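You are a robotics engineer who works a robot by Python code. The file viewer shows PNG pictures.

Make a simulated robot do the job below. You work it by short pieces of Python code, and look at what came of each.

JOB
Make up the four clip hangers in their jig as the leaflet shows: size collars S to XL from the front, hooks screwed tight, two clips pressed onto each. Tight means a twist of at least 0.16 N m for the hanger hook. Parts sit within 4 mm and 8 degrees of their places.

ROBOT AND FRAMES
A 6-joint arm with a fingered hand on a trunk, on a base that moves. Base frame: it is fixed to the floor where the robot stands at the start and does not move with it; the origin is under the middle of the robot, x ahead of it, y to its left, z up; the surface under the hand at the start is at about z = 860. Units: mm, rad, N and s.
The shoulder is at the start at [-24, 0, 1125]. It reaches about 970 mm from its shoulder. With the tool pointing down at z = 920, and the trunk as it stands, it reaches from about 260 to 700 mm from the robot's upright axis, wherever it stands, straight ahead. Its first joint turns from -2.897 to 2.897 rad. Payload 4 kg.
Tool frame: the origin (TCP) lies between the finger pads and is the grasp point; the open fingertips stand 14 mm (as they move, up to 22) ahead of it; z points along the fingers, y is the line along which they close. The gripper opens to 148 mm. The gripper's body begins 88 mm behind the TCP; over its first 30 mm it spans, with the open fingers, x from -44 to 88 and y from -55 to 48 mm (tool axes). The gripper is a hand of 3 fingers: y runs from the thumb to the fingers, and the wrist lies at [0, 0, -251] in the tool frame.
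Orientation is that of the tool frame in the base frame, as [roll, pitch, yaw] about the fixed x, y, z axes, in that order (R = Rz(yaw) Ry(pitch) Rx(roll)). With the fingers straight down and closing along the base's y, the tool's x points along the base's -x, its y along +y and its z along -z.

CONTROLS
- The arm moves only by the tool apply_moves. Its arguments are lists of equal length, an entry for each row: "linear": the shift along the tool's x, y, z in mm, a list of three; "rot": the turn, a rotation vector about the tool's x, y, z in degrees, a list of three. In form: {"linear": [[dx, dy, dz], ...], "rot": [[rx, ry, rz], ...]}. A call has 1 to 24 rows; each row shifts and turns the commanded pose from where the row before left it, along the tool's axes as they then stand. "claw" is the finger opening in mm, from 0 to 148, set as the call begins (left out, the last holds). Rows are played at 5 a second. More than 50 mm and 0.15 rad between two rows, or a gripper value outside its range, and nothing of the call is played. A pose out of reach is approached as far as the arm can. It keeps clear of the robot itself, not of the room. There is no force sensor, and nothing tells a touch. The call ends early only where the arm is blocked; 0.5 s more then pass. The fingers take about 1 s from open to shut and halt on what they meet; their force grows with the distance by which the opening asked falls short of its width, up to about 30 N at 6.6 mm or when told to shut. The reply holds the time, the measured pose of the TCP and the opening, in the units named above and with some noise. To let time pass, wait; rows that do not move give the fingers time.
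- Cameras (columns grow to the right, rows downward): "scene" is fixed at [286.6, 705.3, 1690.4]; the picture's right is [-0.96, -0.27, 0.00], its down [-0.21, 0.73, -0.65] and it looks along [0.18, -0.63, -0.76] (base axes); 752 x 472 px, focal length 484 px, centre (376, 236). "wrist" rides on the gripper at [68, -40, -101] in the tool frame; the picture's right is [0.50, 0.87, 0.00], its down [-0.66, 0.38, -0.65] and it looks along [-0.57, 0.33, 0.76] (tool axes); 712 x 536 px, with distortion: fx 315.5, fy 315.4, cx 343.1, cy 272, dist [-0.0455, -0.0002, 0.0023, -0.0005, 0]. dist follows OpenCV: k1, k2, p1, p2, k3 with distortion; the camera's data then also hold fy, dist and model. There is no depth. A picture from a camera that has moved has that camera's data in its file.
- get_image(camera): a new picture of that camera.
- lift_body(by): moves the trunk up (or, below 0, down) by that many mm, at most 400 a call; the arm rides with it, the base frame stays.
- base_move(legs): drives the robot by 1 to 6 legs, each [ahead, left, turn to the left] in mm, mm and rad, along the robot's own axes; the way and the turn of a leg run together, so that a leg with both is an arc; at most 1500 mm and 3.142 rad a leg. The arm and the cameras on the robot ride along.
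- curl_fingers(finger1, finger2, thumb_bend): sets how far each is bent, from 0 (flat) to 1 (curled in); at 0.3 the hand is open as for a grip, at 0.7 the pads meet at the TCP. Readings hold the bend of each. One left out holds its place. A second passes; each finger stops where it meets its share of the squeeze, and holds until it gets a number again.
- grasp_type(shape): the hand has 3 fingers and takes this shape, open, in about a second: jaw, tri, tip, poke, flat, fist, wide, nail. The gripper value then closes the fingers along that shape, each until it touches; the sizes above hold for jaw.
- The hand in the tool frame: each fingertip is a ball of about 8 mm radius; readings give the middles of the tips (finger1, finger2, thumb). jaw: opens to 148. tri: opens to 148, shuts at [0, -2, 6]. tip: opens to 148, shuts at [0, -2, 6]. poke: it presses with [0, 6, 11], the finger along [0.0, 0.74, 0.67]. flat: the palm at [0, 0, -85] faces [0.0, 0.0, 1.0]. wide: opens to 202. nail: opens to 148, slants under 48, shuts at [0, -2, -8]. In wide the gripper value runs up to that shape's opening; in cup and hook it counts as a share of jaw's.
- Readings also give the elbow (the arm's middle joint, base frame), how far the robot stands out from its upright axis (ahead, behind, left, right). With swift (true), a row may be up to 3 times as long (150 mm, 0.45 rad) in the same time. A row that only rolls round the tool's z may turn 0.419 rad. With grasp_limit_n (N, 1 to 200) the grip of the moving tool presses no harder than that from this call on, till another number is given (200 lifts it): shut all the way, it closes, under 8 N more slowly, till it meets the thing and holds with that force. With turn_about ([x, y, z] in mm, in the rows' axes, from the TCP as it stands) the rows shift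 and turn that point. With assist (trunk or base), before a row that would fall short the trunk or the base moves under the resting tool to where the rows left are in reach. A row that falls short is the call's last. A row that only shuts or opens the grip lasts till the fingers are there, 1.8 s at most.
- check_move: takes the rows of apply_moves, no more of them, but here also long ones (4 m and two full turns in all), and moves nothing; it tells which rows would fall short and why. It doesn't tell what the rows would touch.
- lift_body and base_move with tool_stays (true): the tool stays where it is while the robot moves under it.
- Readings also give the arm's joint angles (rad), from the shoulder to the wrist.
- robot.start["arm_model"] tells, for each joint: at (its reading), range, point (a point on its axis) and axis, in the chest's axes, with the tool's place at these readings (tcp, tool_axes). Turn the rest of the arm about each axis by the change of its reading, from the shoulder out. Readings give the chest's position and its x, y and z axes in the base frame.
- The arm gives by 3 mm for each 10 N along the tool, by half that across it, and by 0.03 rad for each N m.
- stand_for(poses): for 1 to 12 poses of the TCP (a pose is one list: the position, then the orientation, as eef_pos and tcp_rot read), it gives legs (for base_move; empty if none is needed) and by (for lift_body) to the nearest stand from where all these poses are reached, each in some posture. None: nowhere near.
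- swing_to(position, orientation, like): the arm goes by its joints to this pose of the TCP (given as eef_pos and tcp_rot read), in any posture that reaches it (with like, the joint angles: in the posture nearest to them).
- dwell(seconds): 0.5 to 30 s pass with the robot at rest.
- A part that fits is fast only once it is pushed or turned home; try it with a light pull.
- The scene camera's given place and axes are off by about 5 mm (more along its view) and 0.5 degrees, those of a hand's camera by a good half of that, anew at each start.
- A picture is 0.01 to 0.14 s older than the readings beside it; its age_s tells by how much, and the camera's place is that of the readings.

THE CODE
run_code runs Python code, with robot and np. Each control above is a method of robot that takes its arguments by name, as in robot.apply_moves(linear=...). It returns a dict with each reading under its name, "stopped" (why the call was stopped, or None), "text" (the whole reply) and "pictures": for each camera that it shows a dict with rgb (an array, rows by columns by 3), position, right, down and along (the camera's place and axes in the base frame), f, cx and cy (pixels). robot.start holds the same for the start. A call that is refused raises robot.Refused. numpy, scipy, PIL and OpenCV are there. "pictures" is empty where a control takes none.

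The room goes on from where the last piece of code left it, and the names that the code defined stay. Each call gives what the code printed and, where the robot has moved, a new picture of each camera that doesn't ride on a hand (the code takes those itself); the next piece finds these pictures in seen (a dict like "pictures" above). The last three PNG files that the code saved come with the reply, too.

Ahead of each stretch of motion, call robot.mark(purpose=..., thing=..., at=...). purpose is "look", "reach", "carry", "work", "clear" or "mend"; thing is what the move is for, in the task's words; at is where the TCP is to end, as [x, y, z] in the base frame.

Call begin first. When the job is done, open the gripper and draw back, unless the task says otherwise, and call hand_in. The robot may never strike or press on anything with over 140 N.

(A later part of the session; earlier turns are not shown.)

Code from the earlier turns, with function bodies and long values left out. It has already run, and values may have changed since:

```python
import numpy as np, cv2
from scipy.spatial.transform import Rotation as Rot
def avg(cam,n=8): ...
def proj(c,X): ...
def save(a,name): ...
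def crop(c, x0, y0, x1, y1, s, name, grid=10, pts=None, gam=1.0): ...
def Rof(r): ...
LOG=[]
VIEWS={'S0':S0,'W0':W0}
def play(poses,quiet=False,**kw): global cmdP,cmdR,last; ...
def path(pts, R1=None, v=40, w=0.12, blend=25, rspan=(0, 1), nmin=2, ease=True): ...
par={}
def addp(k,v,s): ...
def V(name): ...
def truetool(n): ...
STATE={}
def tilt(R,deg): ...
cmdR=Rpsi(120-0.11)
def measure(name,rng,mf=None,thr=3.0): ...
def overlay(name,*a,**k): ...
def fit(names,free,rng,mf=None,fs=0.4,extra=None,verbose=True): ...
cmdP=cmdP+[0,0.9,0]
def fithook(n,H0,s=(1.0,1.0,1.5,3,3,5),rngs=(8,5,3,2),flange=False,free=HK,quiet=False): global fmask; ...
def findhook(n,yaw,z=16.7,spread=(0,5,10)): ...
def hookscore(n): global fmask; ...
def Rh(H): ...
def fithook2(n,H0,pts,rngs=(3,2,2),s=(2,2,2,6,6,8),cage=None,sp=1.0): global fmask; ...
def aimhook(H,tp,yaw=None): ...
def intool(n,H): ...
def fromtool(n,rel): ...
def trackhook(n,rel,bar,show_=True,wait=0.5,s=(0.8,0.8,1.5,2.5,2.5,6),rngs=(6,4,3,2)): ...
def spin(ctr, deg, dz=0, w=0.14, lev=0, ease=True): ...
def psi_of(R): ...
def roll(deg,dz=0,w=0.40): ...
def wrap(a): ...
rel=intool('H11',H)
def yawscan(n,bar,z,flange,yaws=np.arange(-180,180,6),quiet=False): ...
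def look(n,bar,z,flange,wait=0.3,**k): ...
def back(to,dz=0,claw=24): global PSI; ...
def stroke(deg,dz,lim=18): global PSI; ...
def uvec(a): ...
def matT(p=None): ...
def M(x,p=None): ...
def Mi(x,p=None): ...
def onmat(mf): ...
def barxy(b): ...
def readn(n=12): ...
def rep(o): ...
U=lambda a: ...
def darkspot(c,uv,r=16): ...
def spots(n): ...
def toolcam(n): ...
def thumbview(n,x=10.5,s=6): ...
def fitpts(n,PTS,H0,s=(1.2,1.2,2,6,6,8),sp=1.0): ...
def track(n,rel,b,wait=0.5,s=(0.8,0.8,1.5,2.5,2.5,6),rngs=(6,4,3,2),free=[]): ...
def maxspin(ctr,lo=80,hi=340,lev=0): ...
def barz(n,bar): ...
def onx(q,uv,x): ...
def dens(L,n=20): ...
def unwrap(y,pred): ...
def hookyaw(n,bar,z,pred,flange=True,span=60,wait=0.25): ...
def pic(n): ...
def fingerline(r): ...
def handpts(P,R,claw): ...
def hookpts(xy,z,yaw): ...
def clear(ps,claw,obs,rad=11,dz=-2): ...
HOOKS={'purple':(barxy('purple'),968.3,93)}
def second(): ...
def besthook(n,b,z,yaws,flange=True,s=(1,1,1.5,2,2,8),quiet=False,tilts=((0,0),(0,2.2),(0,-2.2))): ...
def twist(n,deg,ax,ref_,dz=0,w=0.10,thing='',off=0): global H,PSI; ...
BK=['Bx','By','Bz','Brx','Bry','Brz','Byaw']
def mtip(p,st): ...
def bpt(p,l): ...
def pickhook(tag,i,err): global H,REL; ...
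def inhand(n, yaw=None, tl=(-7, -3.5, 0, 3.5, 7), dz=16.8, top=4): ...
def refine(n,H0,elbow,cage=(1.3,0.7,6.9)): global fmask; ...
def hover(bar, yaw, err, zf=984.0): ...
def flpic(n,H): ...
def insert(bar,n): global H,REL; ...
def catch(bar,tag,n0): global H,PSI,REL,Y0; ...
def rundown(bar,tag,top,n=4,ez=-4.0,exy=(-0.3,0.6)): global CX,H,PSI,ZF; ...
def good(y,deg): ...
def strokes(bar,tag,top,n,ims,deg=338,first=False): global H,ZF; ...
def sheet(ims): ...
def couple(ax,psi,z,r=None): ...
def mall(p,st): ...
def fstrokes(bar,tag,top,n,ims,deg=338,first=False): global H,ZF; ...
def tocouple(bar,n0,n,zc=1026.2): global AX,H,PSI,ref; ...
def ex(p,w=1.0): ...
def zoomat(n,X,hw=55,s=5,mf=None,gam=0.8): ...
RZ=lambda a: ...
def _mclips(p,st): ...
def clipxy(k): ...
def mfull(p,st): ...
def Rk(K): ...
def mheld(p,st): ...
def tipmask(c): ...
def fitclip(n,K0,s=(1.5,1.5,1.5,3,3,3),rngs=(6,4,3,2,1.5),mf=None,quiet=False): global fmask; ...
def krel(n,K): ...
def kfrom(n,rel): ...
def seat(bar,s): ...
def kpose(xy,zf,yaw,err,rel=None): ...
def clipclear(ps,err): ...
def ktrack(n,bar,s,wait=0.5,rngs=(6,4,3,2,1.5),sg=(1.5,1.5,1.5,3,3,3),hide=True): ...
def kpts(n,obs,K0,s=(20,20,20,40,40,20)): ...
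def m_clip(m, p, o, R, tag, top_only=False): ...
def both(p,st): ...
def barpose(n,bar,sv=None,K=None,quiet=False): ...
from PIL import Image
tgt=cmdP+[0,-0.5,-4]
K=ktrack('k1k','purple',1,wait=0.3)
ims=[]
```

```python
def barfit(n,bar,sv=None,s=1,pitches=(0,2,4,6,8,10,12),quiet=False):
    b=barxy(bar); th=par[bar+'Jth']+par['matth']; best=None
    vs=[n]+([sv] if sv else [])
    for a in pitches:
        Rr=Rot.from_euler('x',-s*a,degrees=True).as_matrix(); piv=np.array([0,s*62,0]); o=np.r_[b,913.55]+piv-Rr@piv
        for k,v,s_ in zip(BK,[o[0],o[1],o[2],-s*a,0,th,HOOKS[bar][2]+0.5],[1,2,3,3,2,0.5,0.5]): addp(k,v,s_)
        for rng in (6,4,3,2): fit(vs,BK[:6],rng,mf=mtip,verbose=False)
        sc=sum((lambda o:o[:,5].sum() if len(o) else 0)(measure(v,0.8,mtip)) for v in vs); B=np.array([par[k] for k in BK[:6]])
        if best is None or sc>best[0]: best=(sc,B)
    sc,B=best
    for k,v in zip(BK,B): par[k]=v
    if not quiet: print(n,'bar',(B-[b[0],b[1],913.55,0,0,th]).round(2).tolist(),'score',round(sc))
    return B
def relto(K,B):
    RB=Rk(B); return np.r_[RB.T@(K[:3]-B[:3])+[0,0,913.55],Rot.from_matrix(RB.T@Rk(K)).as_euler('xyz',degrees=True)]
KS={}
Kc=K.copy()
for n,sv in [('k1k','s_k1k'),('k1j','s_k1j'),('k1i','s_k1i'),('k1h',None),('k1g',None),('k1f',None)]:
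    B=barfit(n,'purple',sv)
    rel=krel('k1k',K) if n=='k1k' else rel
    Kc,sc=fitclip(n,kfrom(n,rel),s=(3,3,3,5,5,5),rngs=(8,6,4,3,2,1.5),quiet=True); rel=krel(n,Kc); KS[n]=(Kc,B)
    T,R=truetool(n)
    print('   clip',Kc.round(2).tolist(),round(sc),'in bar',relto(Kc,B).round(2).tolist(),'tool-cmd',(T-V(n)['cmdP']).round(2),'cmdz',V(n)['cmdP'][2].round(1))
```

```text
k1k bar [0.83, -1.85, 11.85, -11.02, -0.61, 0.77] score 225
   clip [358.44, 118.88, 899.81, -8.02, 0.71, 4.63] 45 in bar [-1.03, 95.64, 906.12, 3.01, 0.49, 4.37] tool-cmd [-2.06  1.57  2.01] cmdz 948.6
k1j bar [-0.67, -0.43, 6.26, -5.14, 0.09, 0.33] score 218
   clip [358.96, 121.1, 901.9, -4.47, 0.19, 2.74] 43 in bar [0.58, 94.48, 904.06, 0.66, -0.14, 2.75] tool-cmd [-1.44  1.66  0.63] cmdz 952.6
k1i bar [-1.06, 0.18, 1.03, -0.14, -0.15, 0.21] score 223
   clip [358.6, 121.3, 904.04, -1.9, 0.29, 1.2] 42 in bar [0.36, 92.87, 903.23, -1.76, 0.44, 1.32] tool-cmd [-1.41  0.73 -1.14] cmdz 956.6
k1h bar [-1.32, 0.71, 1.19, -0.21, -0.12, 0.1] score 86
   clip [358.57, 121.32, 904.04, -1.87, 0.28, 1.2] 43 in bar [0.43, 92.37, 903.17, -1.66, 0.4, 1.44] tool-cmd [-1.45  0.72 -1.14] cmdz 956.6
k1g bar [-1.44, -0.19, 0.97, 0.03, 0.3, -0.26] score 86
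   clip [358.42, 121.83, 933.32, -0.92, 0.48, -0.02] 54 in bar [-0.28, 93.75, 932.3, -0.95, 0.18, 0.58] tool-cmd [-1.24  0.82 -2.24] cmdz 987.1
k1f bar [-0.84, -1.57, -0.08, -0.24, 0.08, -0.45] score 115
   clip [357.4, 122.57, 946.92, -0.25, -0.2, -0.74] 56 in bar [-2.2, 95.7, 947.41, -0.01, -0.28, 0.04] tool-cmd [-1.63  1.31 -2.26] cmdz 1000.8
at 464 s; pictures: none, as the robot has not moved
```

```python
def rayof(c,u,v):
    if 'dist' in c and c['dist'] is not None and np.any(c['dist']):
        Km=np.array([[c['f'],0,c['cx']],[0,c.get('fy',c['f']),c['cy']],[0,0,1]]); x,y=cv2.undistortPoints(np.array([[[u,v]]],float),Km,np.array(c['dist'],float))[0,0]
    else: x,y=(u-c['cx'])/c['f'],(v-c['cy'])/c['f']
    d=x*np.array(c['right'])+y*np.array(c['down'])+np.array(c['along']); return np.array(c['position']),d/np.linalg.norm(d)
def tri2(rs):
    A=sum(np.eye(3)-np.outer(d,d) for o,d in rs); b=sum((np.eye(3)-np.outer(d,d))@o for o,d in rs); return np.linalg.solve(A,b)
LP=tri2([rayof(VIEWS['s_k1i'],210,272),rayof(VIEWS['k1i'],660,198)]); print(LP)
L=[]
for n,c in VIEWS.items():
    if c['rgb'].shape[1]!=712: continue
    d=LP-np.array(c['position']); 
    if d@np.array(c['along'])<=0: continue
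    uv=proj(c,LP[None])[0]
    if 30<uv[0]<680 and 30<uv[1]<500: L.append((round(float(d@np.array(c['along']))),round(np.linalg.norm(d)),n,uv.round().tolist()))
L.sort(); print(L[:40])
for l in LOG[-6:]:
    print(l[0].round(1),np.round(np.array(l[2]['eef_pos'])-l[0],1),np.degrees(Rot.from_matrix(Rof(l[2])@l[1].T).as_rotvec()).round(2))
ims=[]
for _,_,n,uv in L[:12]:
    im=crop(VIEWS[n],uv[0]-120,uv[1]-120,uv[0]+120,uv[1]+120,1.6,None,grid=0); cv2.putText(im,n,(5,20),0,0.6,(255,0,0),2); ims.append(im)
save(np.vstack([np.hstack(ims[i:i+4]) for i in (0,4,8)]),'a.png')
```

```text
[756.34138008 246.78730144 920.06294983]
[(55, 276, 'B11', [31.0, 391.0]), (64, 281, 'B10', [451.0, 245.0]), (70, 290, 'h4e', [512.0, 107.0]), (72, 333, 'h3g', [367.0, 298.0]), (73, 334, 'h3h', [305.0, 272.0]), (75, 294, 'h4d', [590.0, 33.0]), (86, 344, 'B8', [654.0, 226.0]), (88, 347, 'h3e', [614.0, 77.0]), (93, 352, 'h3d', [653.0, 45.0]), (200, 253, 'W5', [506.0, 445.0]), (204, 285, 'C9', [559.0, 472.0]), (223, 292, 'C8', [544.0, 435.0]), (226, 319, 'B9g', [575.0, 466.0]), (252, 391, 'W4', [628.0, 476.0]), (253, 391, 'T', [628.0, 476.0]), (253, 392, 'W3', [628.0, 477.0]), (280, 467, 'B7g', [668.0, 484.0]), (301, 414, 'W2', [596.0, 405.0]), (324, 417, 'h3u', [128.0, 397.0]), (336, 502, 'k1k', [666.0, 200.0]), (337, 502, 'k1j', [662.0, 200.0]), (339, 502, 'k1h', [660.0, 201.0]), (339, 502, 'k1i', [660.0, 201.0]), (357, 511, 'k1g', [637.0, 186.0]), (362, 514, 'k1f', [631.0, 182.0]), (426, 563, 'H6', [149.0, 452.0]), (427, 563, 'H7', [150.0, 450.0]), (431, 565, 'H5', [151.0, 446.0]), (454, 571, 'H4', [175.0, 437.0]), (454, 571, 'H4b', [175.0, 437.0]), (468, 539, 'W1', [490.0, 372.0]), (476, 549, 'H1', [410.0, 438.0]), (646, 687, 'W0', [372.0, 382.0])]
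[ 360.3  121.4 1002.9] [-0.8  0.5 -1.6] [ 0.21 -0.11  0.1 ]
[ 350.7  121.2 1000.8] [-0.8 -0.8 -1.8] [ 0.3  -0.22  0.33]
[351.6 121.2 987.1] [-0.4  0.4 -0.8] [ 0.47 -0.07  0.36]
[351.8 121.2 956.6] [-0.4  0.2 -0.7] [ 0.3  -0.08  0.41]
[351.8 121.4 952.6] [-0.8  0.7  1.6] [ 0.24 -0.19  0.29]
[351.8 120.9 948.6] [-1.2  0.9  3.3] [ 0.3  -0.36  0.16]
at 464 s; pictures: a.png
```

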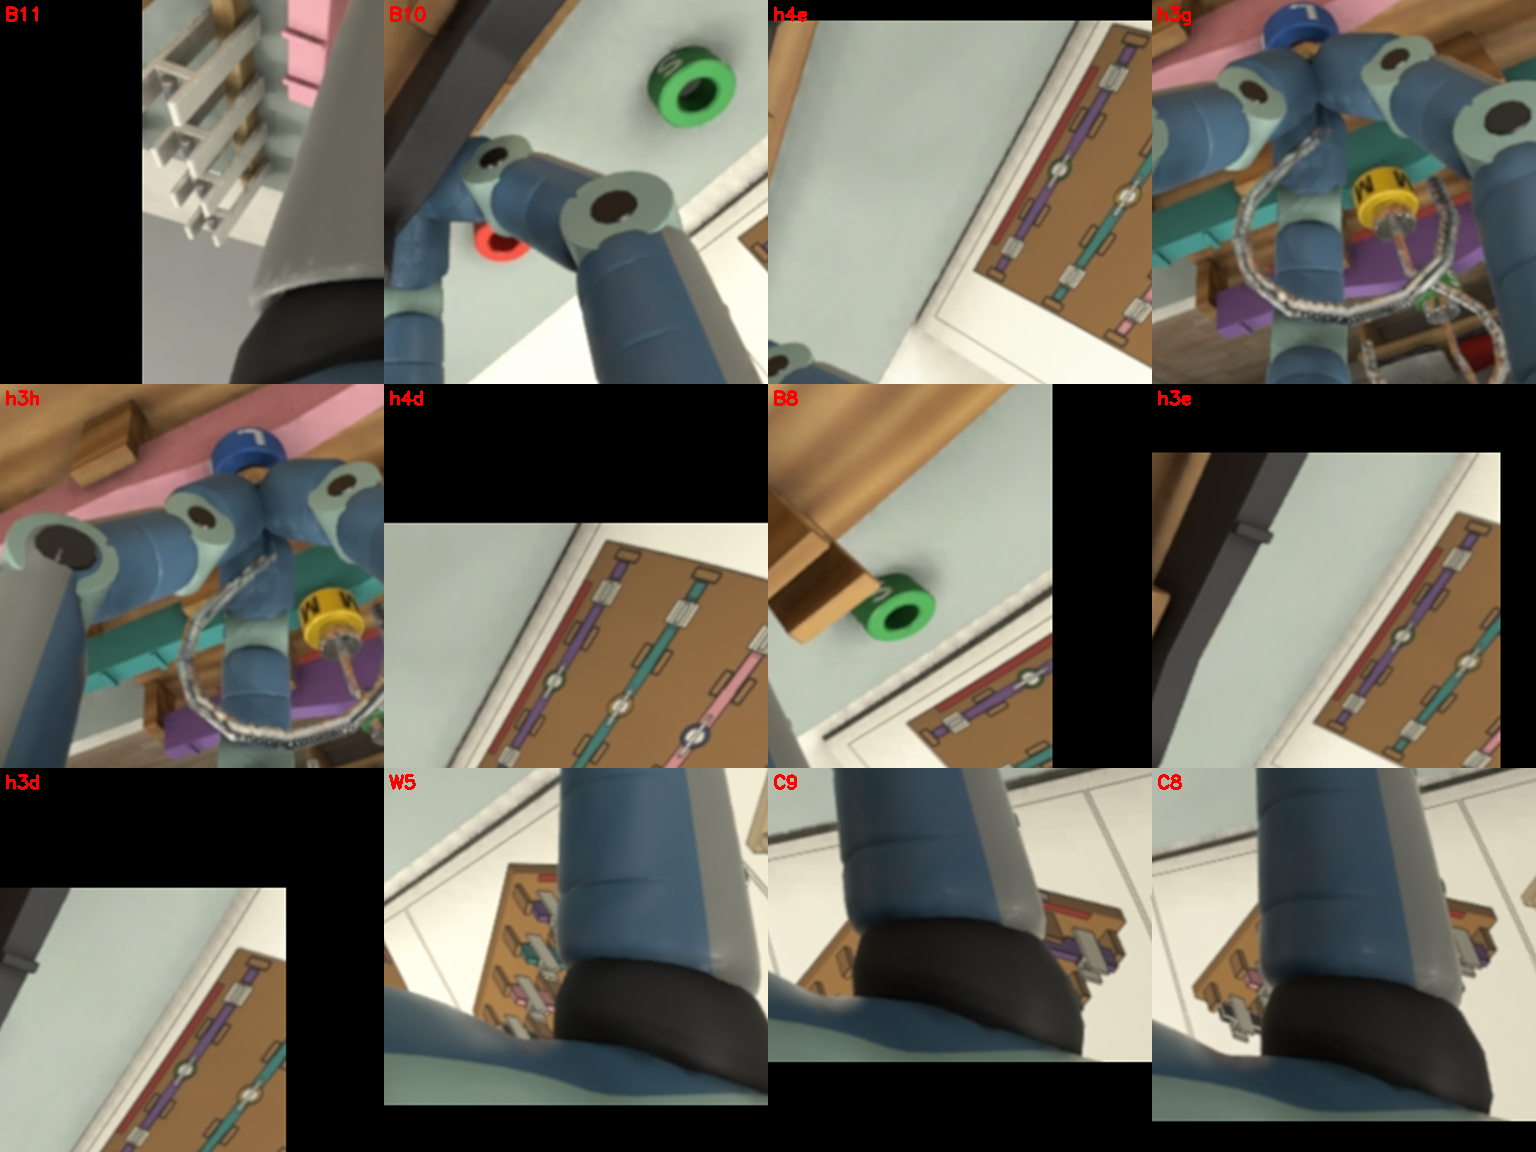

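```python
save(crop(VIEWS['C9'],600,440,690,530,11,None),'a.png')
save(crop(VIEWS['k1k'],605,140,712,270,8,None),'b.png')
save(crop(VIEWS['W2'],520,330,700,500,6,None),'c.png')
```

```text
at 464 s; pictures: a.png, b.png, c.png
```

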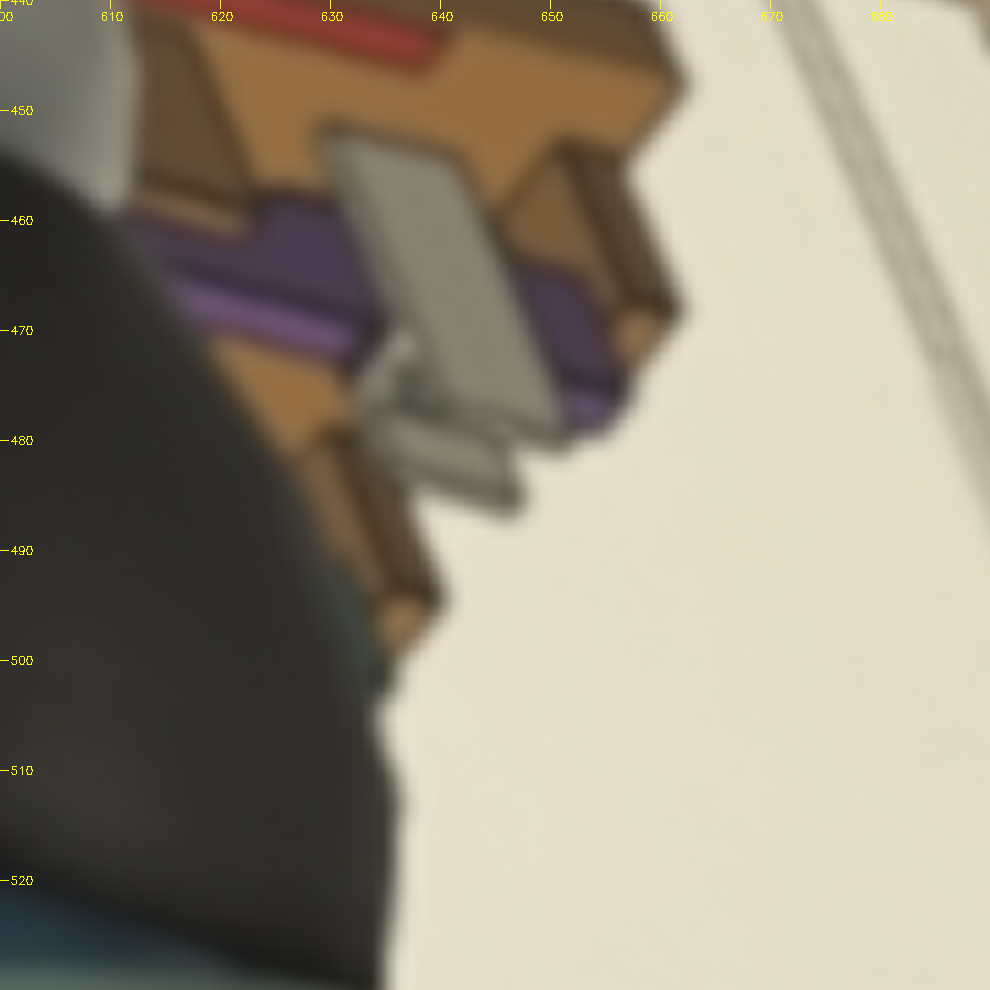

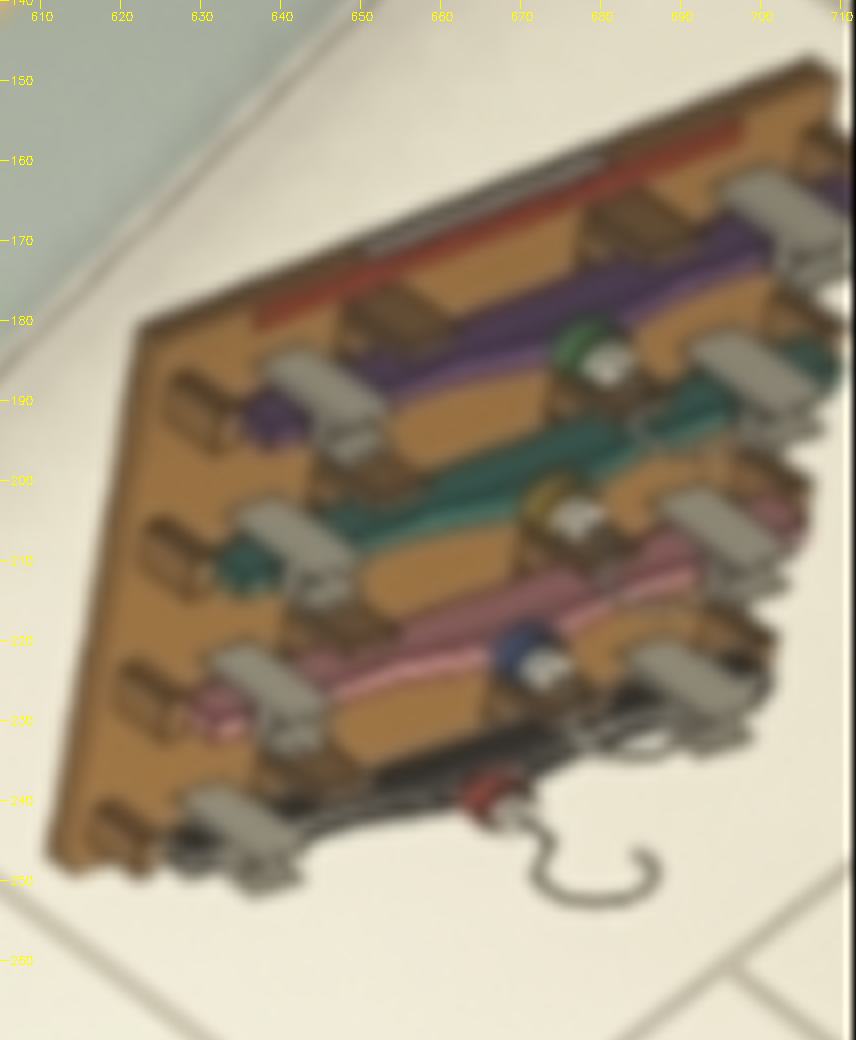

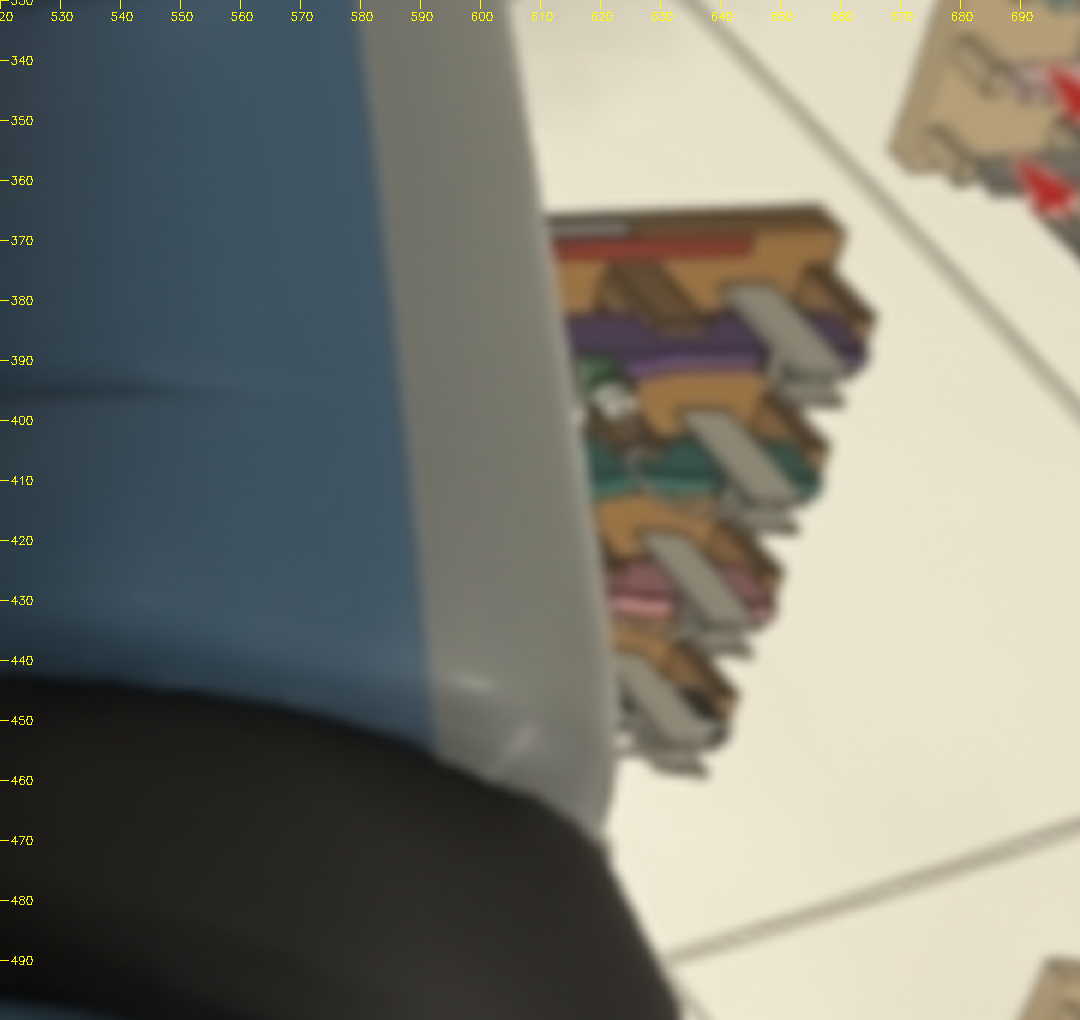

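```python
K=KS['k1k'][0]; KREL=krel('k1k',K); xy,yaw=seat('purple',1)
T,R=truetool('k1k'); dR=R@cmdR.T; print('true-cmd rot',np.degrees(Rot.from_matrix(dR).as_rotvec()).round(2))
p1,R1=kpose(xy+[-0.3,1.2],904.3,yaw+1.5,np.array([-1.4,0.7,-1.6]))
R1=tilt(R1,[-0.3,0.1,-0.3])
ps=path([p1],R1,v=3,w=0.035)
print(p1.round(1),len(ps),np.degrees(Rot.from_matrix(R1@cmdR.T).as_rotvec()).round(1))
hp=hookpts(*HOOKS['purple']); piv=np.array([358,88.3,913.5]); hpt=(hp-piv)@Rot.from_euler('x',-10,degrees=True).as_matrix().T+piv
cl=clear(ps,24,[hp,hpt]); print(cl)
if cl[-1,0]>8:
    robot.mark(purpose='mend',thing='purple bar, tipped while pressing the clip',at=p1.tolist())
    play(ps)
    K=ktrack('k1l','purple',1,wait=0.5,sg=(2,2,2,4,4,4))
    VIEWS['s_k1l']=avg('scene',6); VIEWS['s_k1l']['st']=dict(STATE)
    B=barfit('k1l','purple','s_k1l',pitches=(0,2,4,6)); print(relto(K,B).round(2))
    save(np.hstack([crop(VIEWS[n],400,175,470,300,7,None) for n in ['s_k1i','s_k1l']]),'a.png')
```

```text
true-cmd rot [ 0.26 -0.36  0.15]
[351.8 120.8 956.7] 7 [ 8.  -0.6 -3.7]
[[36.3 19.2]
 [35.3 17.6]
 [33.5 15.6]
 [31.8 13.7]
 [30.1 11.8]
 [29.  10.8]
 [28.7 10.4]]
t 465.8 pos [351.0, 121.0, 956.5] err [-0.8  0.2 -0.2] roterr [-0.03 -0.15  0.16] grip 21.3 bend [0.66, 0.67, 0.66] stop None
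   tips [[15.0, 4.4, 5.3], [-14.2, 7.7, 3.6], [-0.1, -8.7, 1.0]] q [-0.761, 0.257, 0.0, 2.288, -1.426, 0.248, 2.185]
k1l tool-cmd [-1.64  1.11 -1.93] clip [-1.13, 0.57, 903.69, 0.29, 0.17, 2.91] pred [-0.89, 0.55, 903.96, -0.38, -0.09, 1.35] score 40 tips [[15.0, 4.4, 5.3], [-14.2, 7.7, 3.6], [-0.1, -8.7, 1.0]]
k1l bar [-1.87, -1.68, 4.48, -3.63, -0.04, -0.32] score 206
[1.700e-01 9.797e+01 9.054e+02 3.920e+00 1.000e-02 3.240e+00]
at 466 s; pictures: scene, w.png, a.png
```

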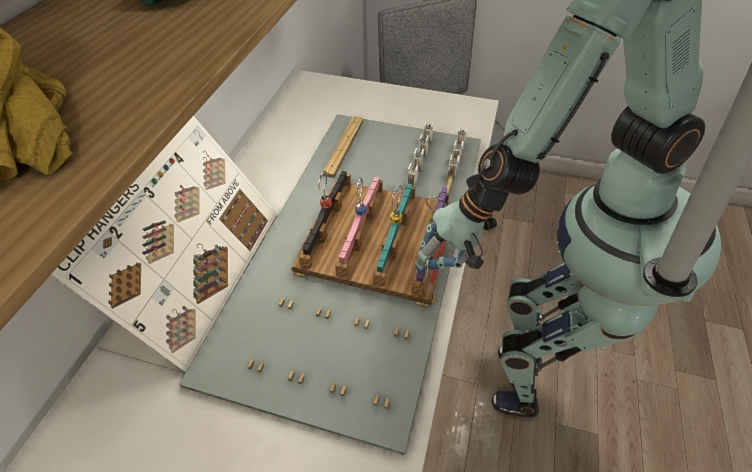

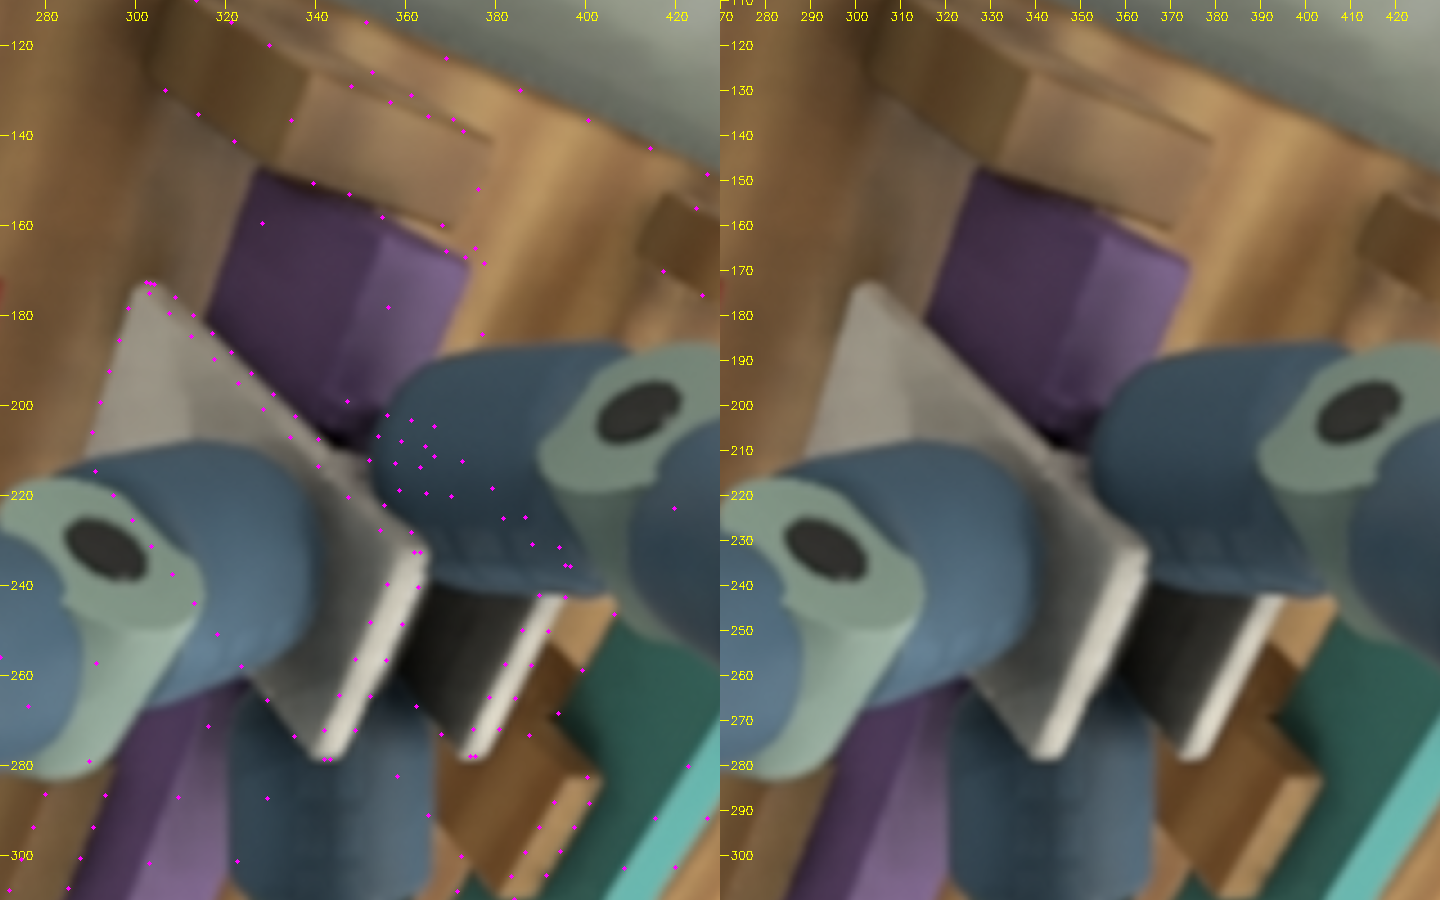

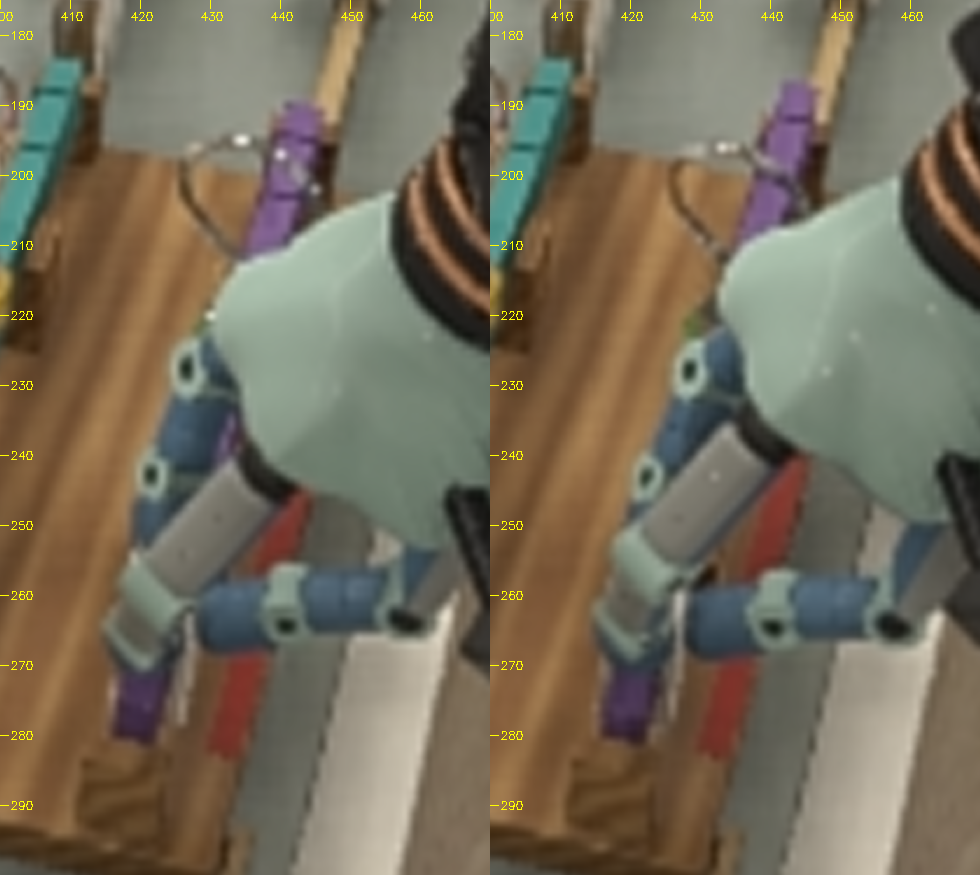

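```python
for n in ['k1a','k1b','k1c','k1d','k1e']:
    c=V(n); print(n,VIEWS[n]['cmdP'].round(1),{k:proj(c,np.r_[clipxy(k),910][None])[0].round().tolist() for k in ['A0','A1','A2','B0','B1']})
ims=[cv2.resize(np.clip(VIEWS[n]['rgb'],0,255).astype(np.uint8),None,fx=1.1,fy=1.1) for n in ['k1a','k1b','k1c','k1d']]
save(np.vstack([np.hstack(ims[:2]),np.hstack(ims[2:])]),'a.png')
save(crop(VIEWS['B11'],0,290,110,430,8,None),'b.png')
```

```text
k1a [ 358.8 -173.3  958. ] {'A0': [335.0, 197.0], 'A1': [287.0, 274.0], 'A2': [253.0, 329.0], 'B0': [466.0, 266.0], 'B1': [405.0, 322.0]}
k1b [ 358.3 -174.2  926.3] {'A0': [336.0, 230.0], 'A1': [280.0, 313.0], 'A2': [244.0, 367.0], 'B0': [486.0, 304.0], 'B1': [414.0, 361.0]}
k1c [ 358.3 -174.2  926.3] {'A0': [336.0, 230.0], 'A1': [280.0, 312.0], 'A2': [244.0, 367.0], 'B0': [486.0, 304.0], 'B1': [414.0, 361.0]}
k1d [ 360.3  121.4 1002.9] {'A0': [198.0, 372.0], 'A1': [185.0, 392.0], 'A2': [174.0, 410.0], 'B0': [271.0, 392.0], 'B1': [252.0, 410.0]}
k1e [ 360.3  121.4 1002.9] {'A0': [198.0, 372.0], 'A1': [185.0, 393.0], 'A2': [174.0, 410.0], 'B0': [271.0, 393.0], 'B1': [252.0, 410.0]}
at 466 s; pictures: a.png, b.png
```

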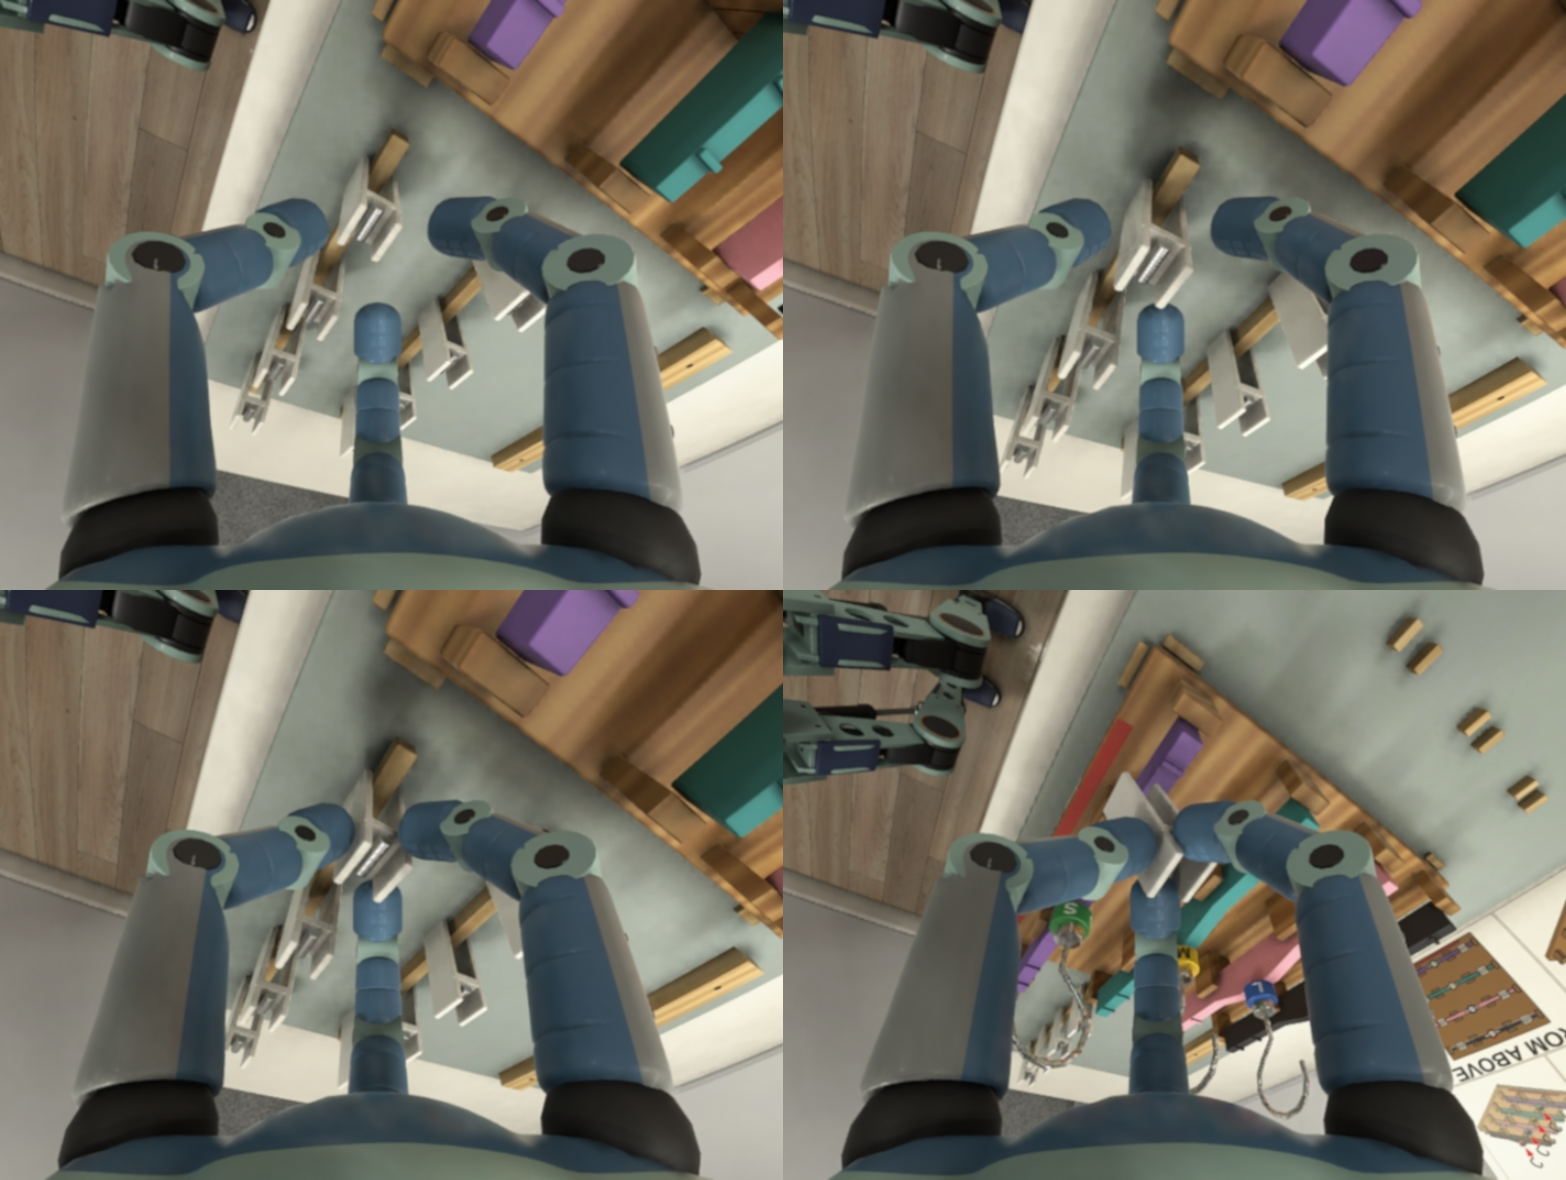

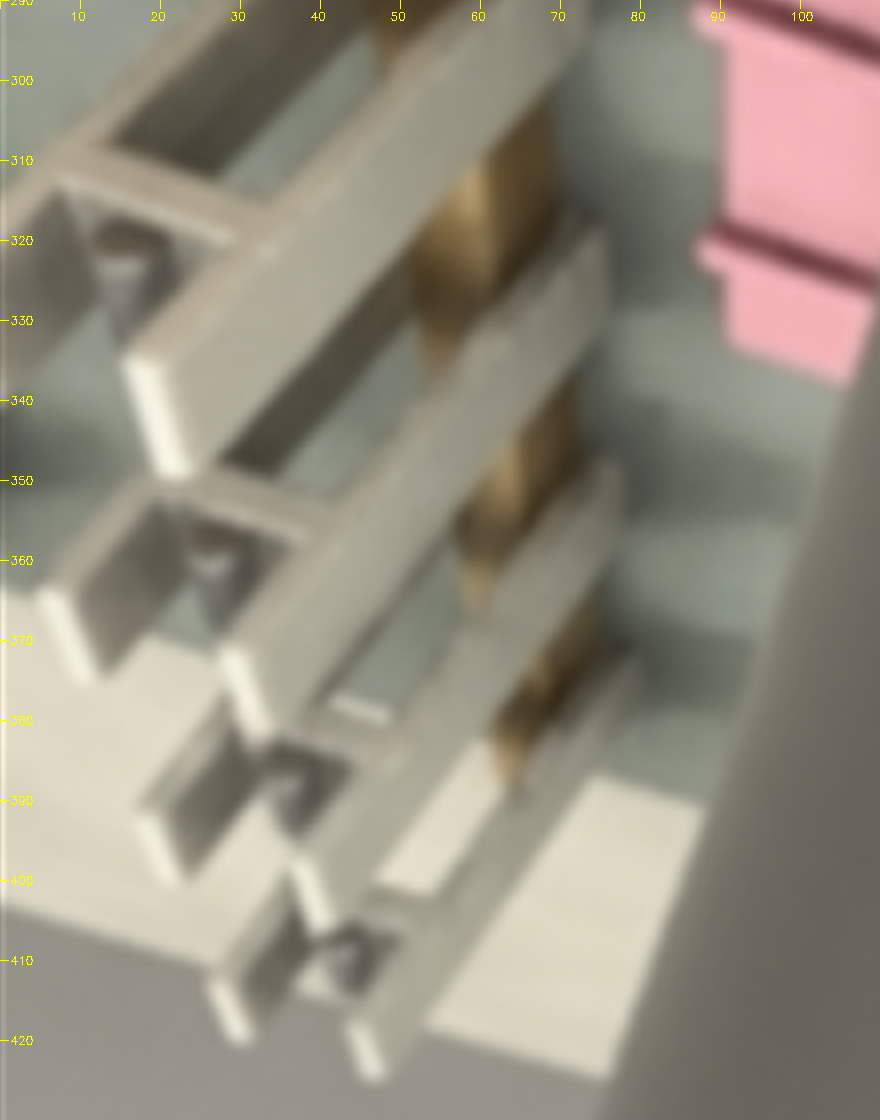

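```python
save(overlay('k1b',(300,170,390,300),9,None,mf=mfull),'a.png')
save(overlay('k1b',(240,270,330,370),10,None,mf=mfull),'b.png')
Image.fromarray(np.clip(VIEWS['k1l']['rgb'],0,255).astype(np.uint8)).resize((1424,1072),Image.LANCZOS).save('wf.png')
```

```text
at 466 s; pictures: a.png, b.png, wf.png
```

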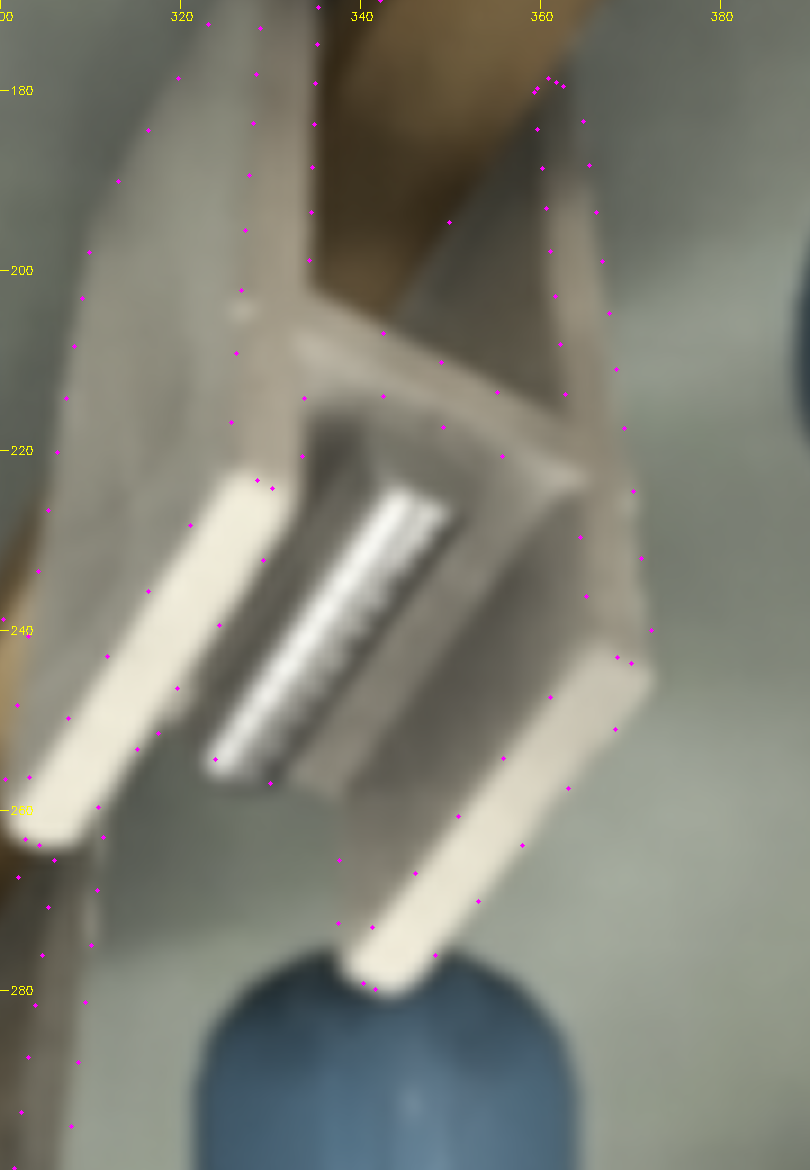

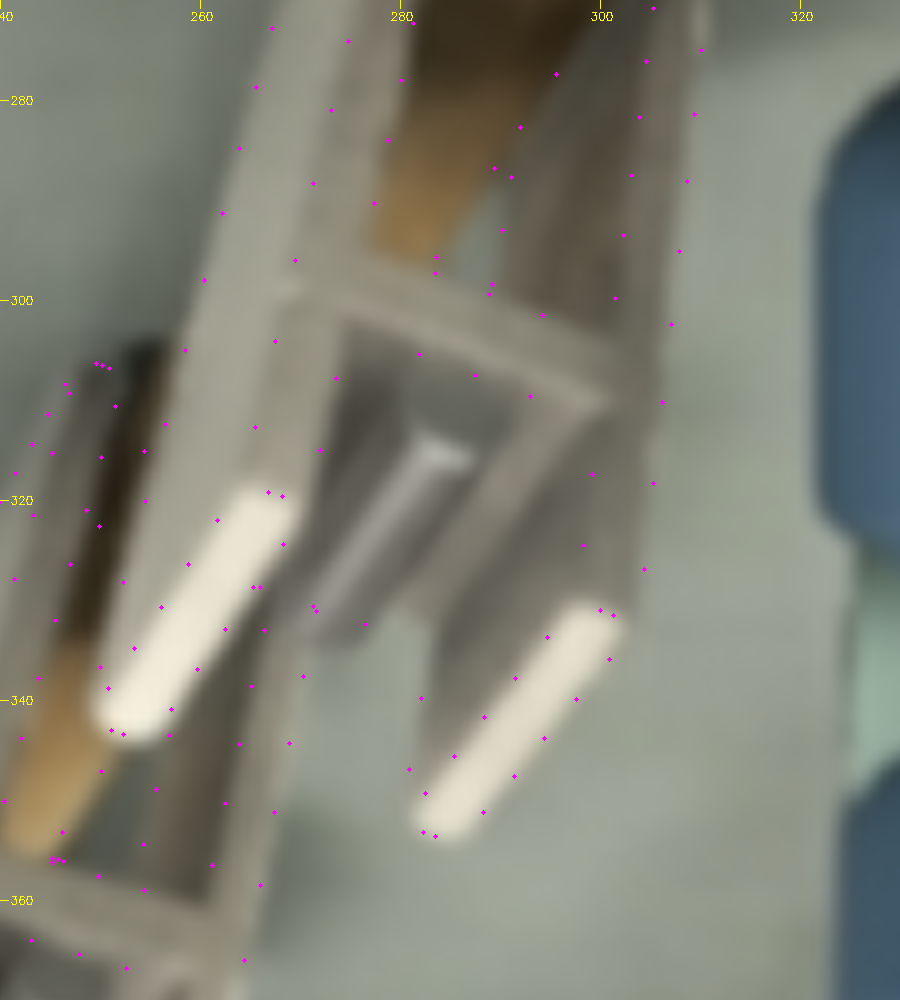

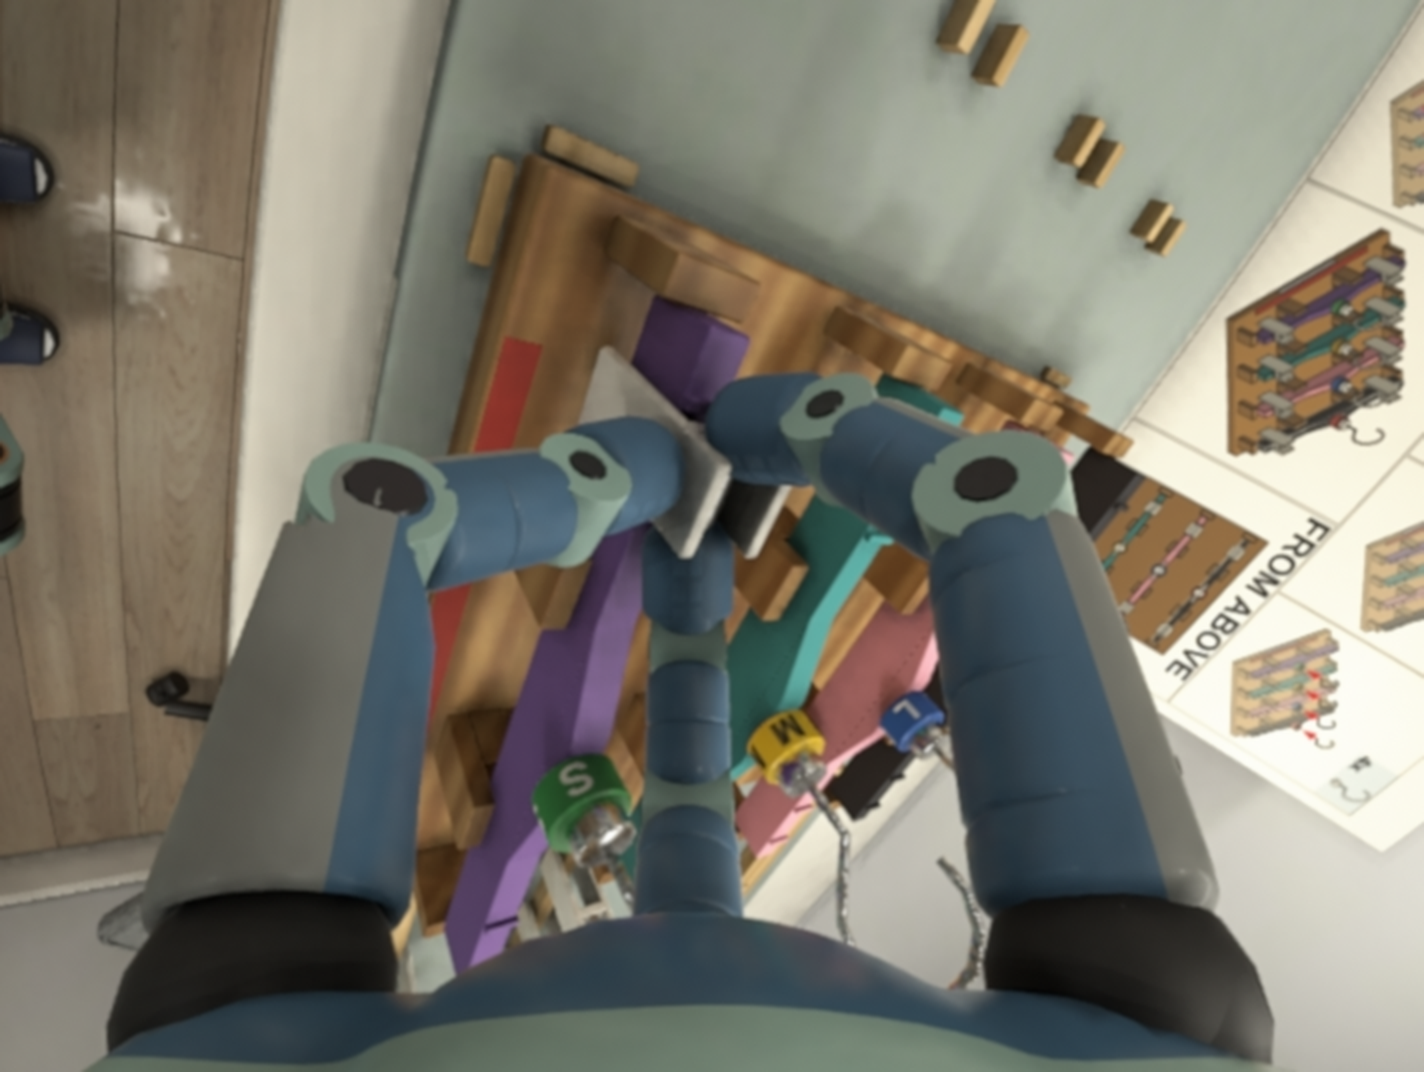

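```python
KREL=krel('k1l',K)
p0=cmdP.copy(); R1=tilt(cmdR,[0,0,-1.5])
robot.mark(purpose='mend',thing='purple bar, resting on its end stop',at=(p0+[0.4,3.5,-2.5]).tolist())
play(path([p0+[0.2,0.8,-2.5],p0+[0.4,3.5,-2.5]],R1,v=1.5,blend=0.8,ease=False))
def kb(n,bar,s,pitches=(0,2,4,6)):
    global K,B
    K=ktrack(n,bar,s,wait=0.5,sg=(2,2,2,4,4,4))
    VIEWS['s_'+n]=avg('scene',6); VIEWS['s_'+n]['st']=dict(STATE)
    B=barfit(n,bar,'s_'+n,s=s,pitches=pitches); r=relto(K,B); print('clip in bar',r.round(2).tolist(),'bridge y',round(r[1]-38.3*np.sin(np.radians(r[3])),2))
kb('k1m','purple',1)
save(np.hstack([crop(VIEWS[n],400,175,470,300,7,None) for n in ['s_k1i','s_k1l','s_k1m']]),'a.png')
```

```text
t 466.9 pos [351.0, 123.3, 953.9] err [-1.2 -1.  -0.3] roterr [ 0.37 -0.12  0.13] grip 21.2 bend [0.66, 0.67, 0.66] stop None
   tips [[15.3, 4.2, 5.0], [-13.4, 8.4, 2.3], [-0.1, -8.7, 1.0]] q [-0.771, 0.269, 0.0, 2.281, -1.443, 0.26, 2.239]
k1m tool-cmd [-1.69  0.7  -1.37] clip [-1.18, 2.52, 901.86, -0.41, 0.44, 1.91] pred [-0.98, 3.24, 901.78, 0.67, 0.07, 1.37] score 42 tips [[15.3, 4.2, 5.0], [-13.4, 8.4, 2.3], [-0.1, -8.7, 1.0]]
k1m bar [-1.13, -2.59, 7.1, -6.51, -0.41, 0.03] score 190
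clip in bar [-0.16, 101.6, 906.23, 6.1, 0.63, 1.97] bridge y 97.53
at 467 s; pictures: scene, w.png, a.png
```

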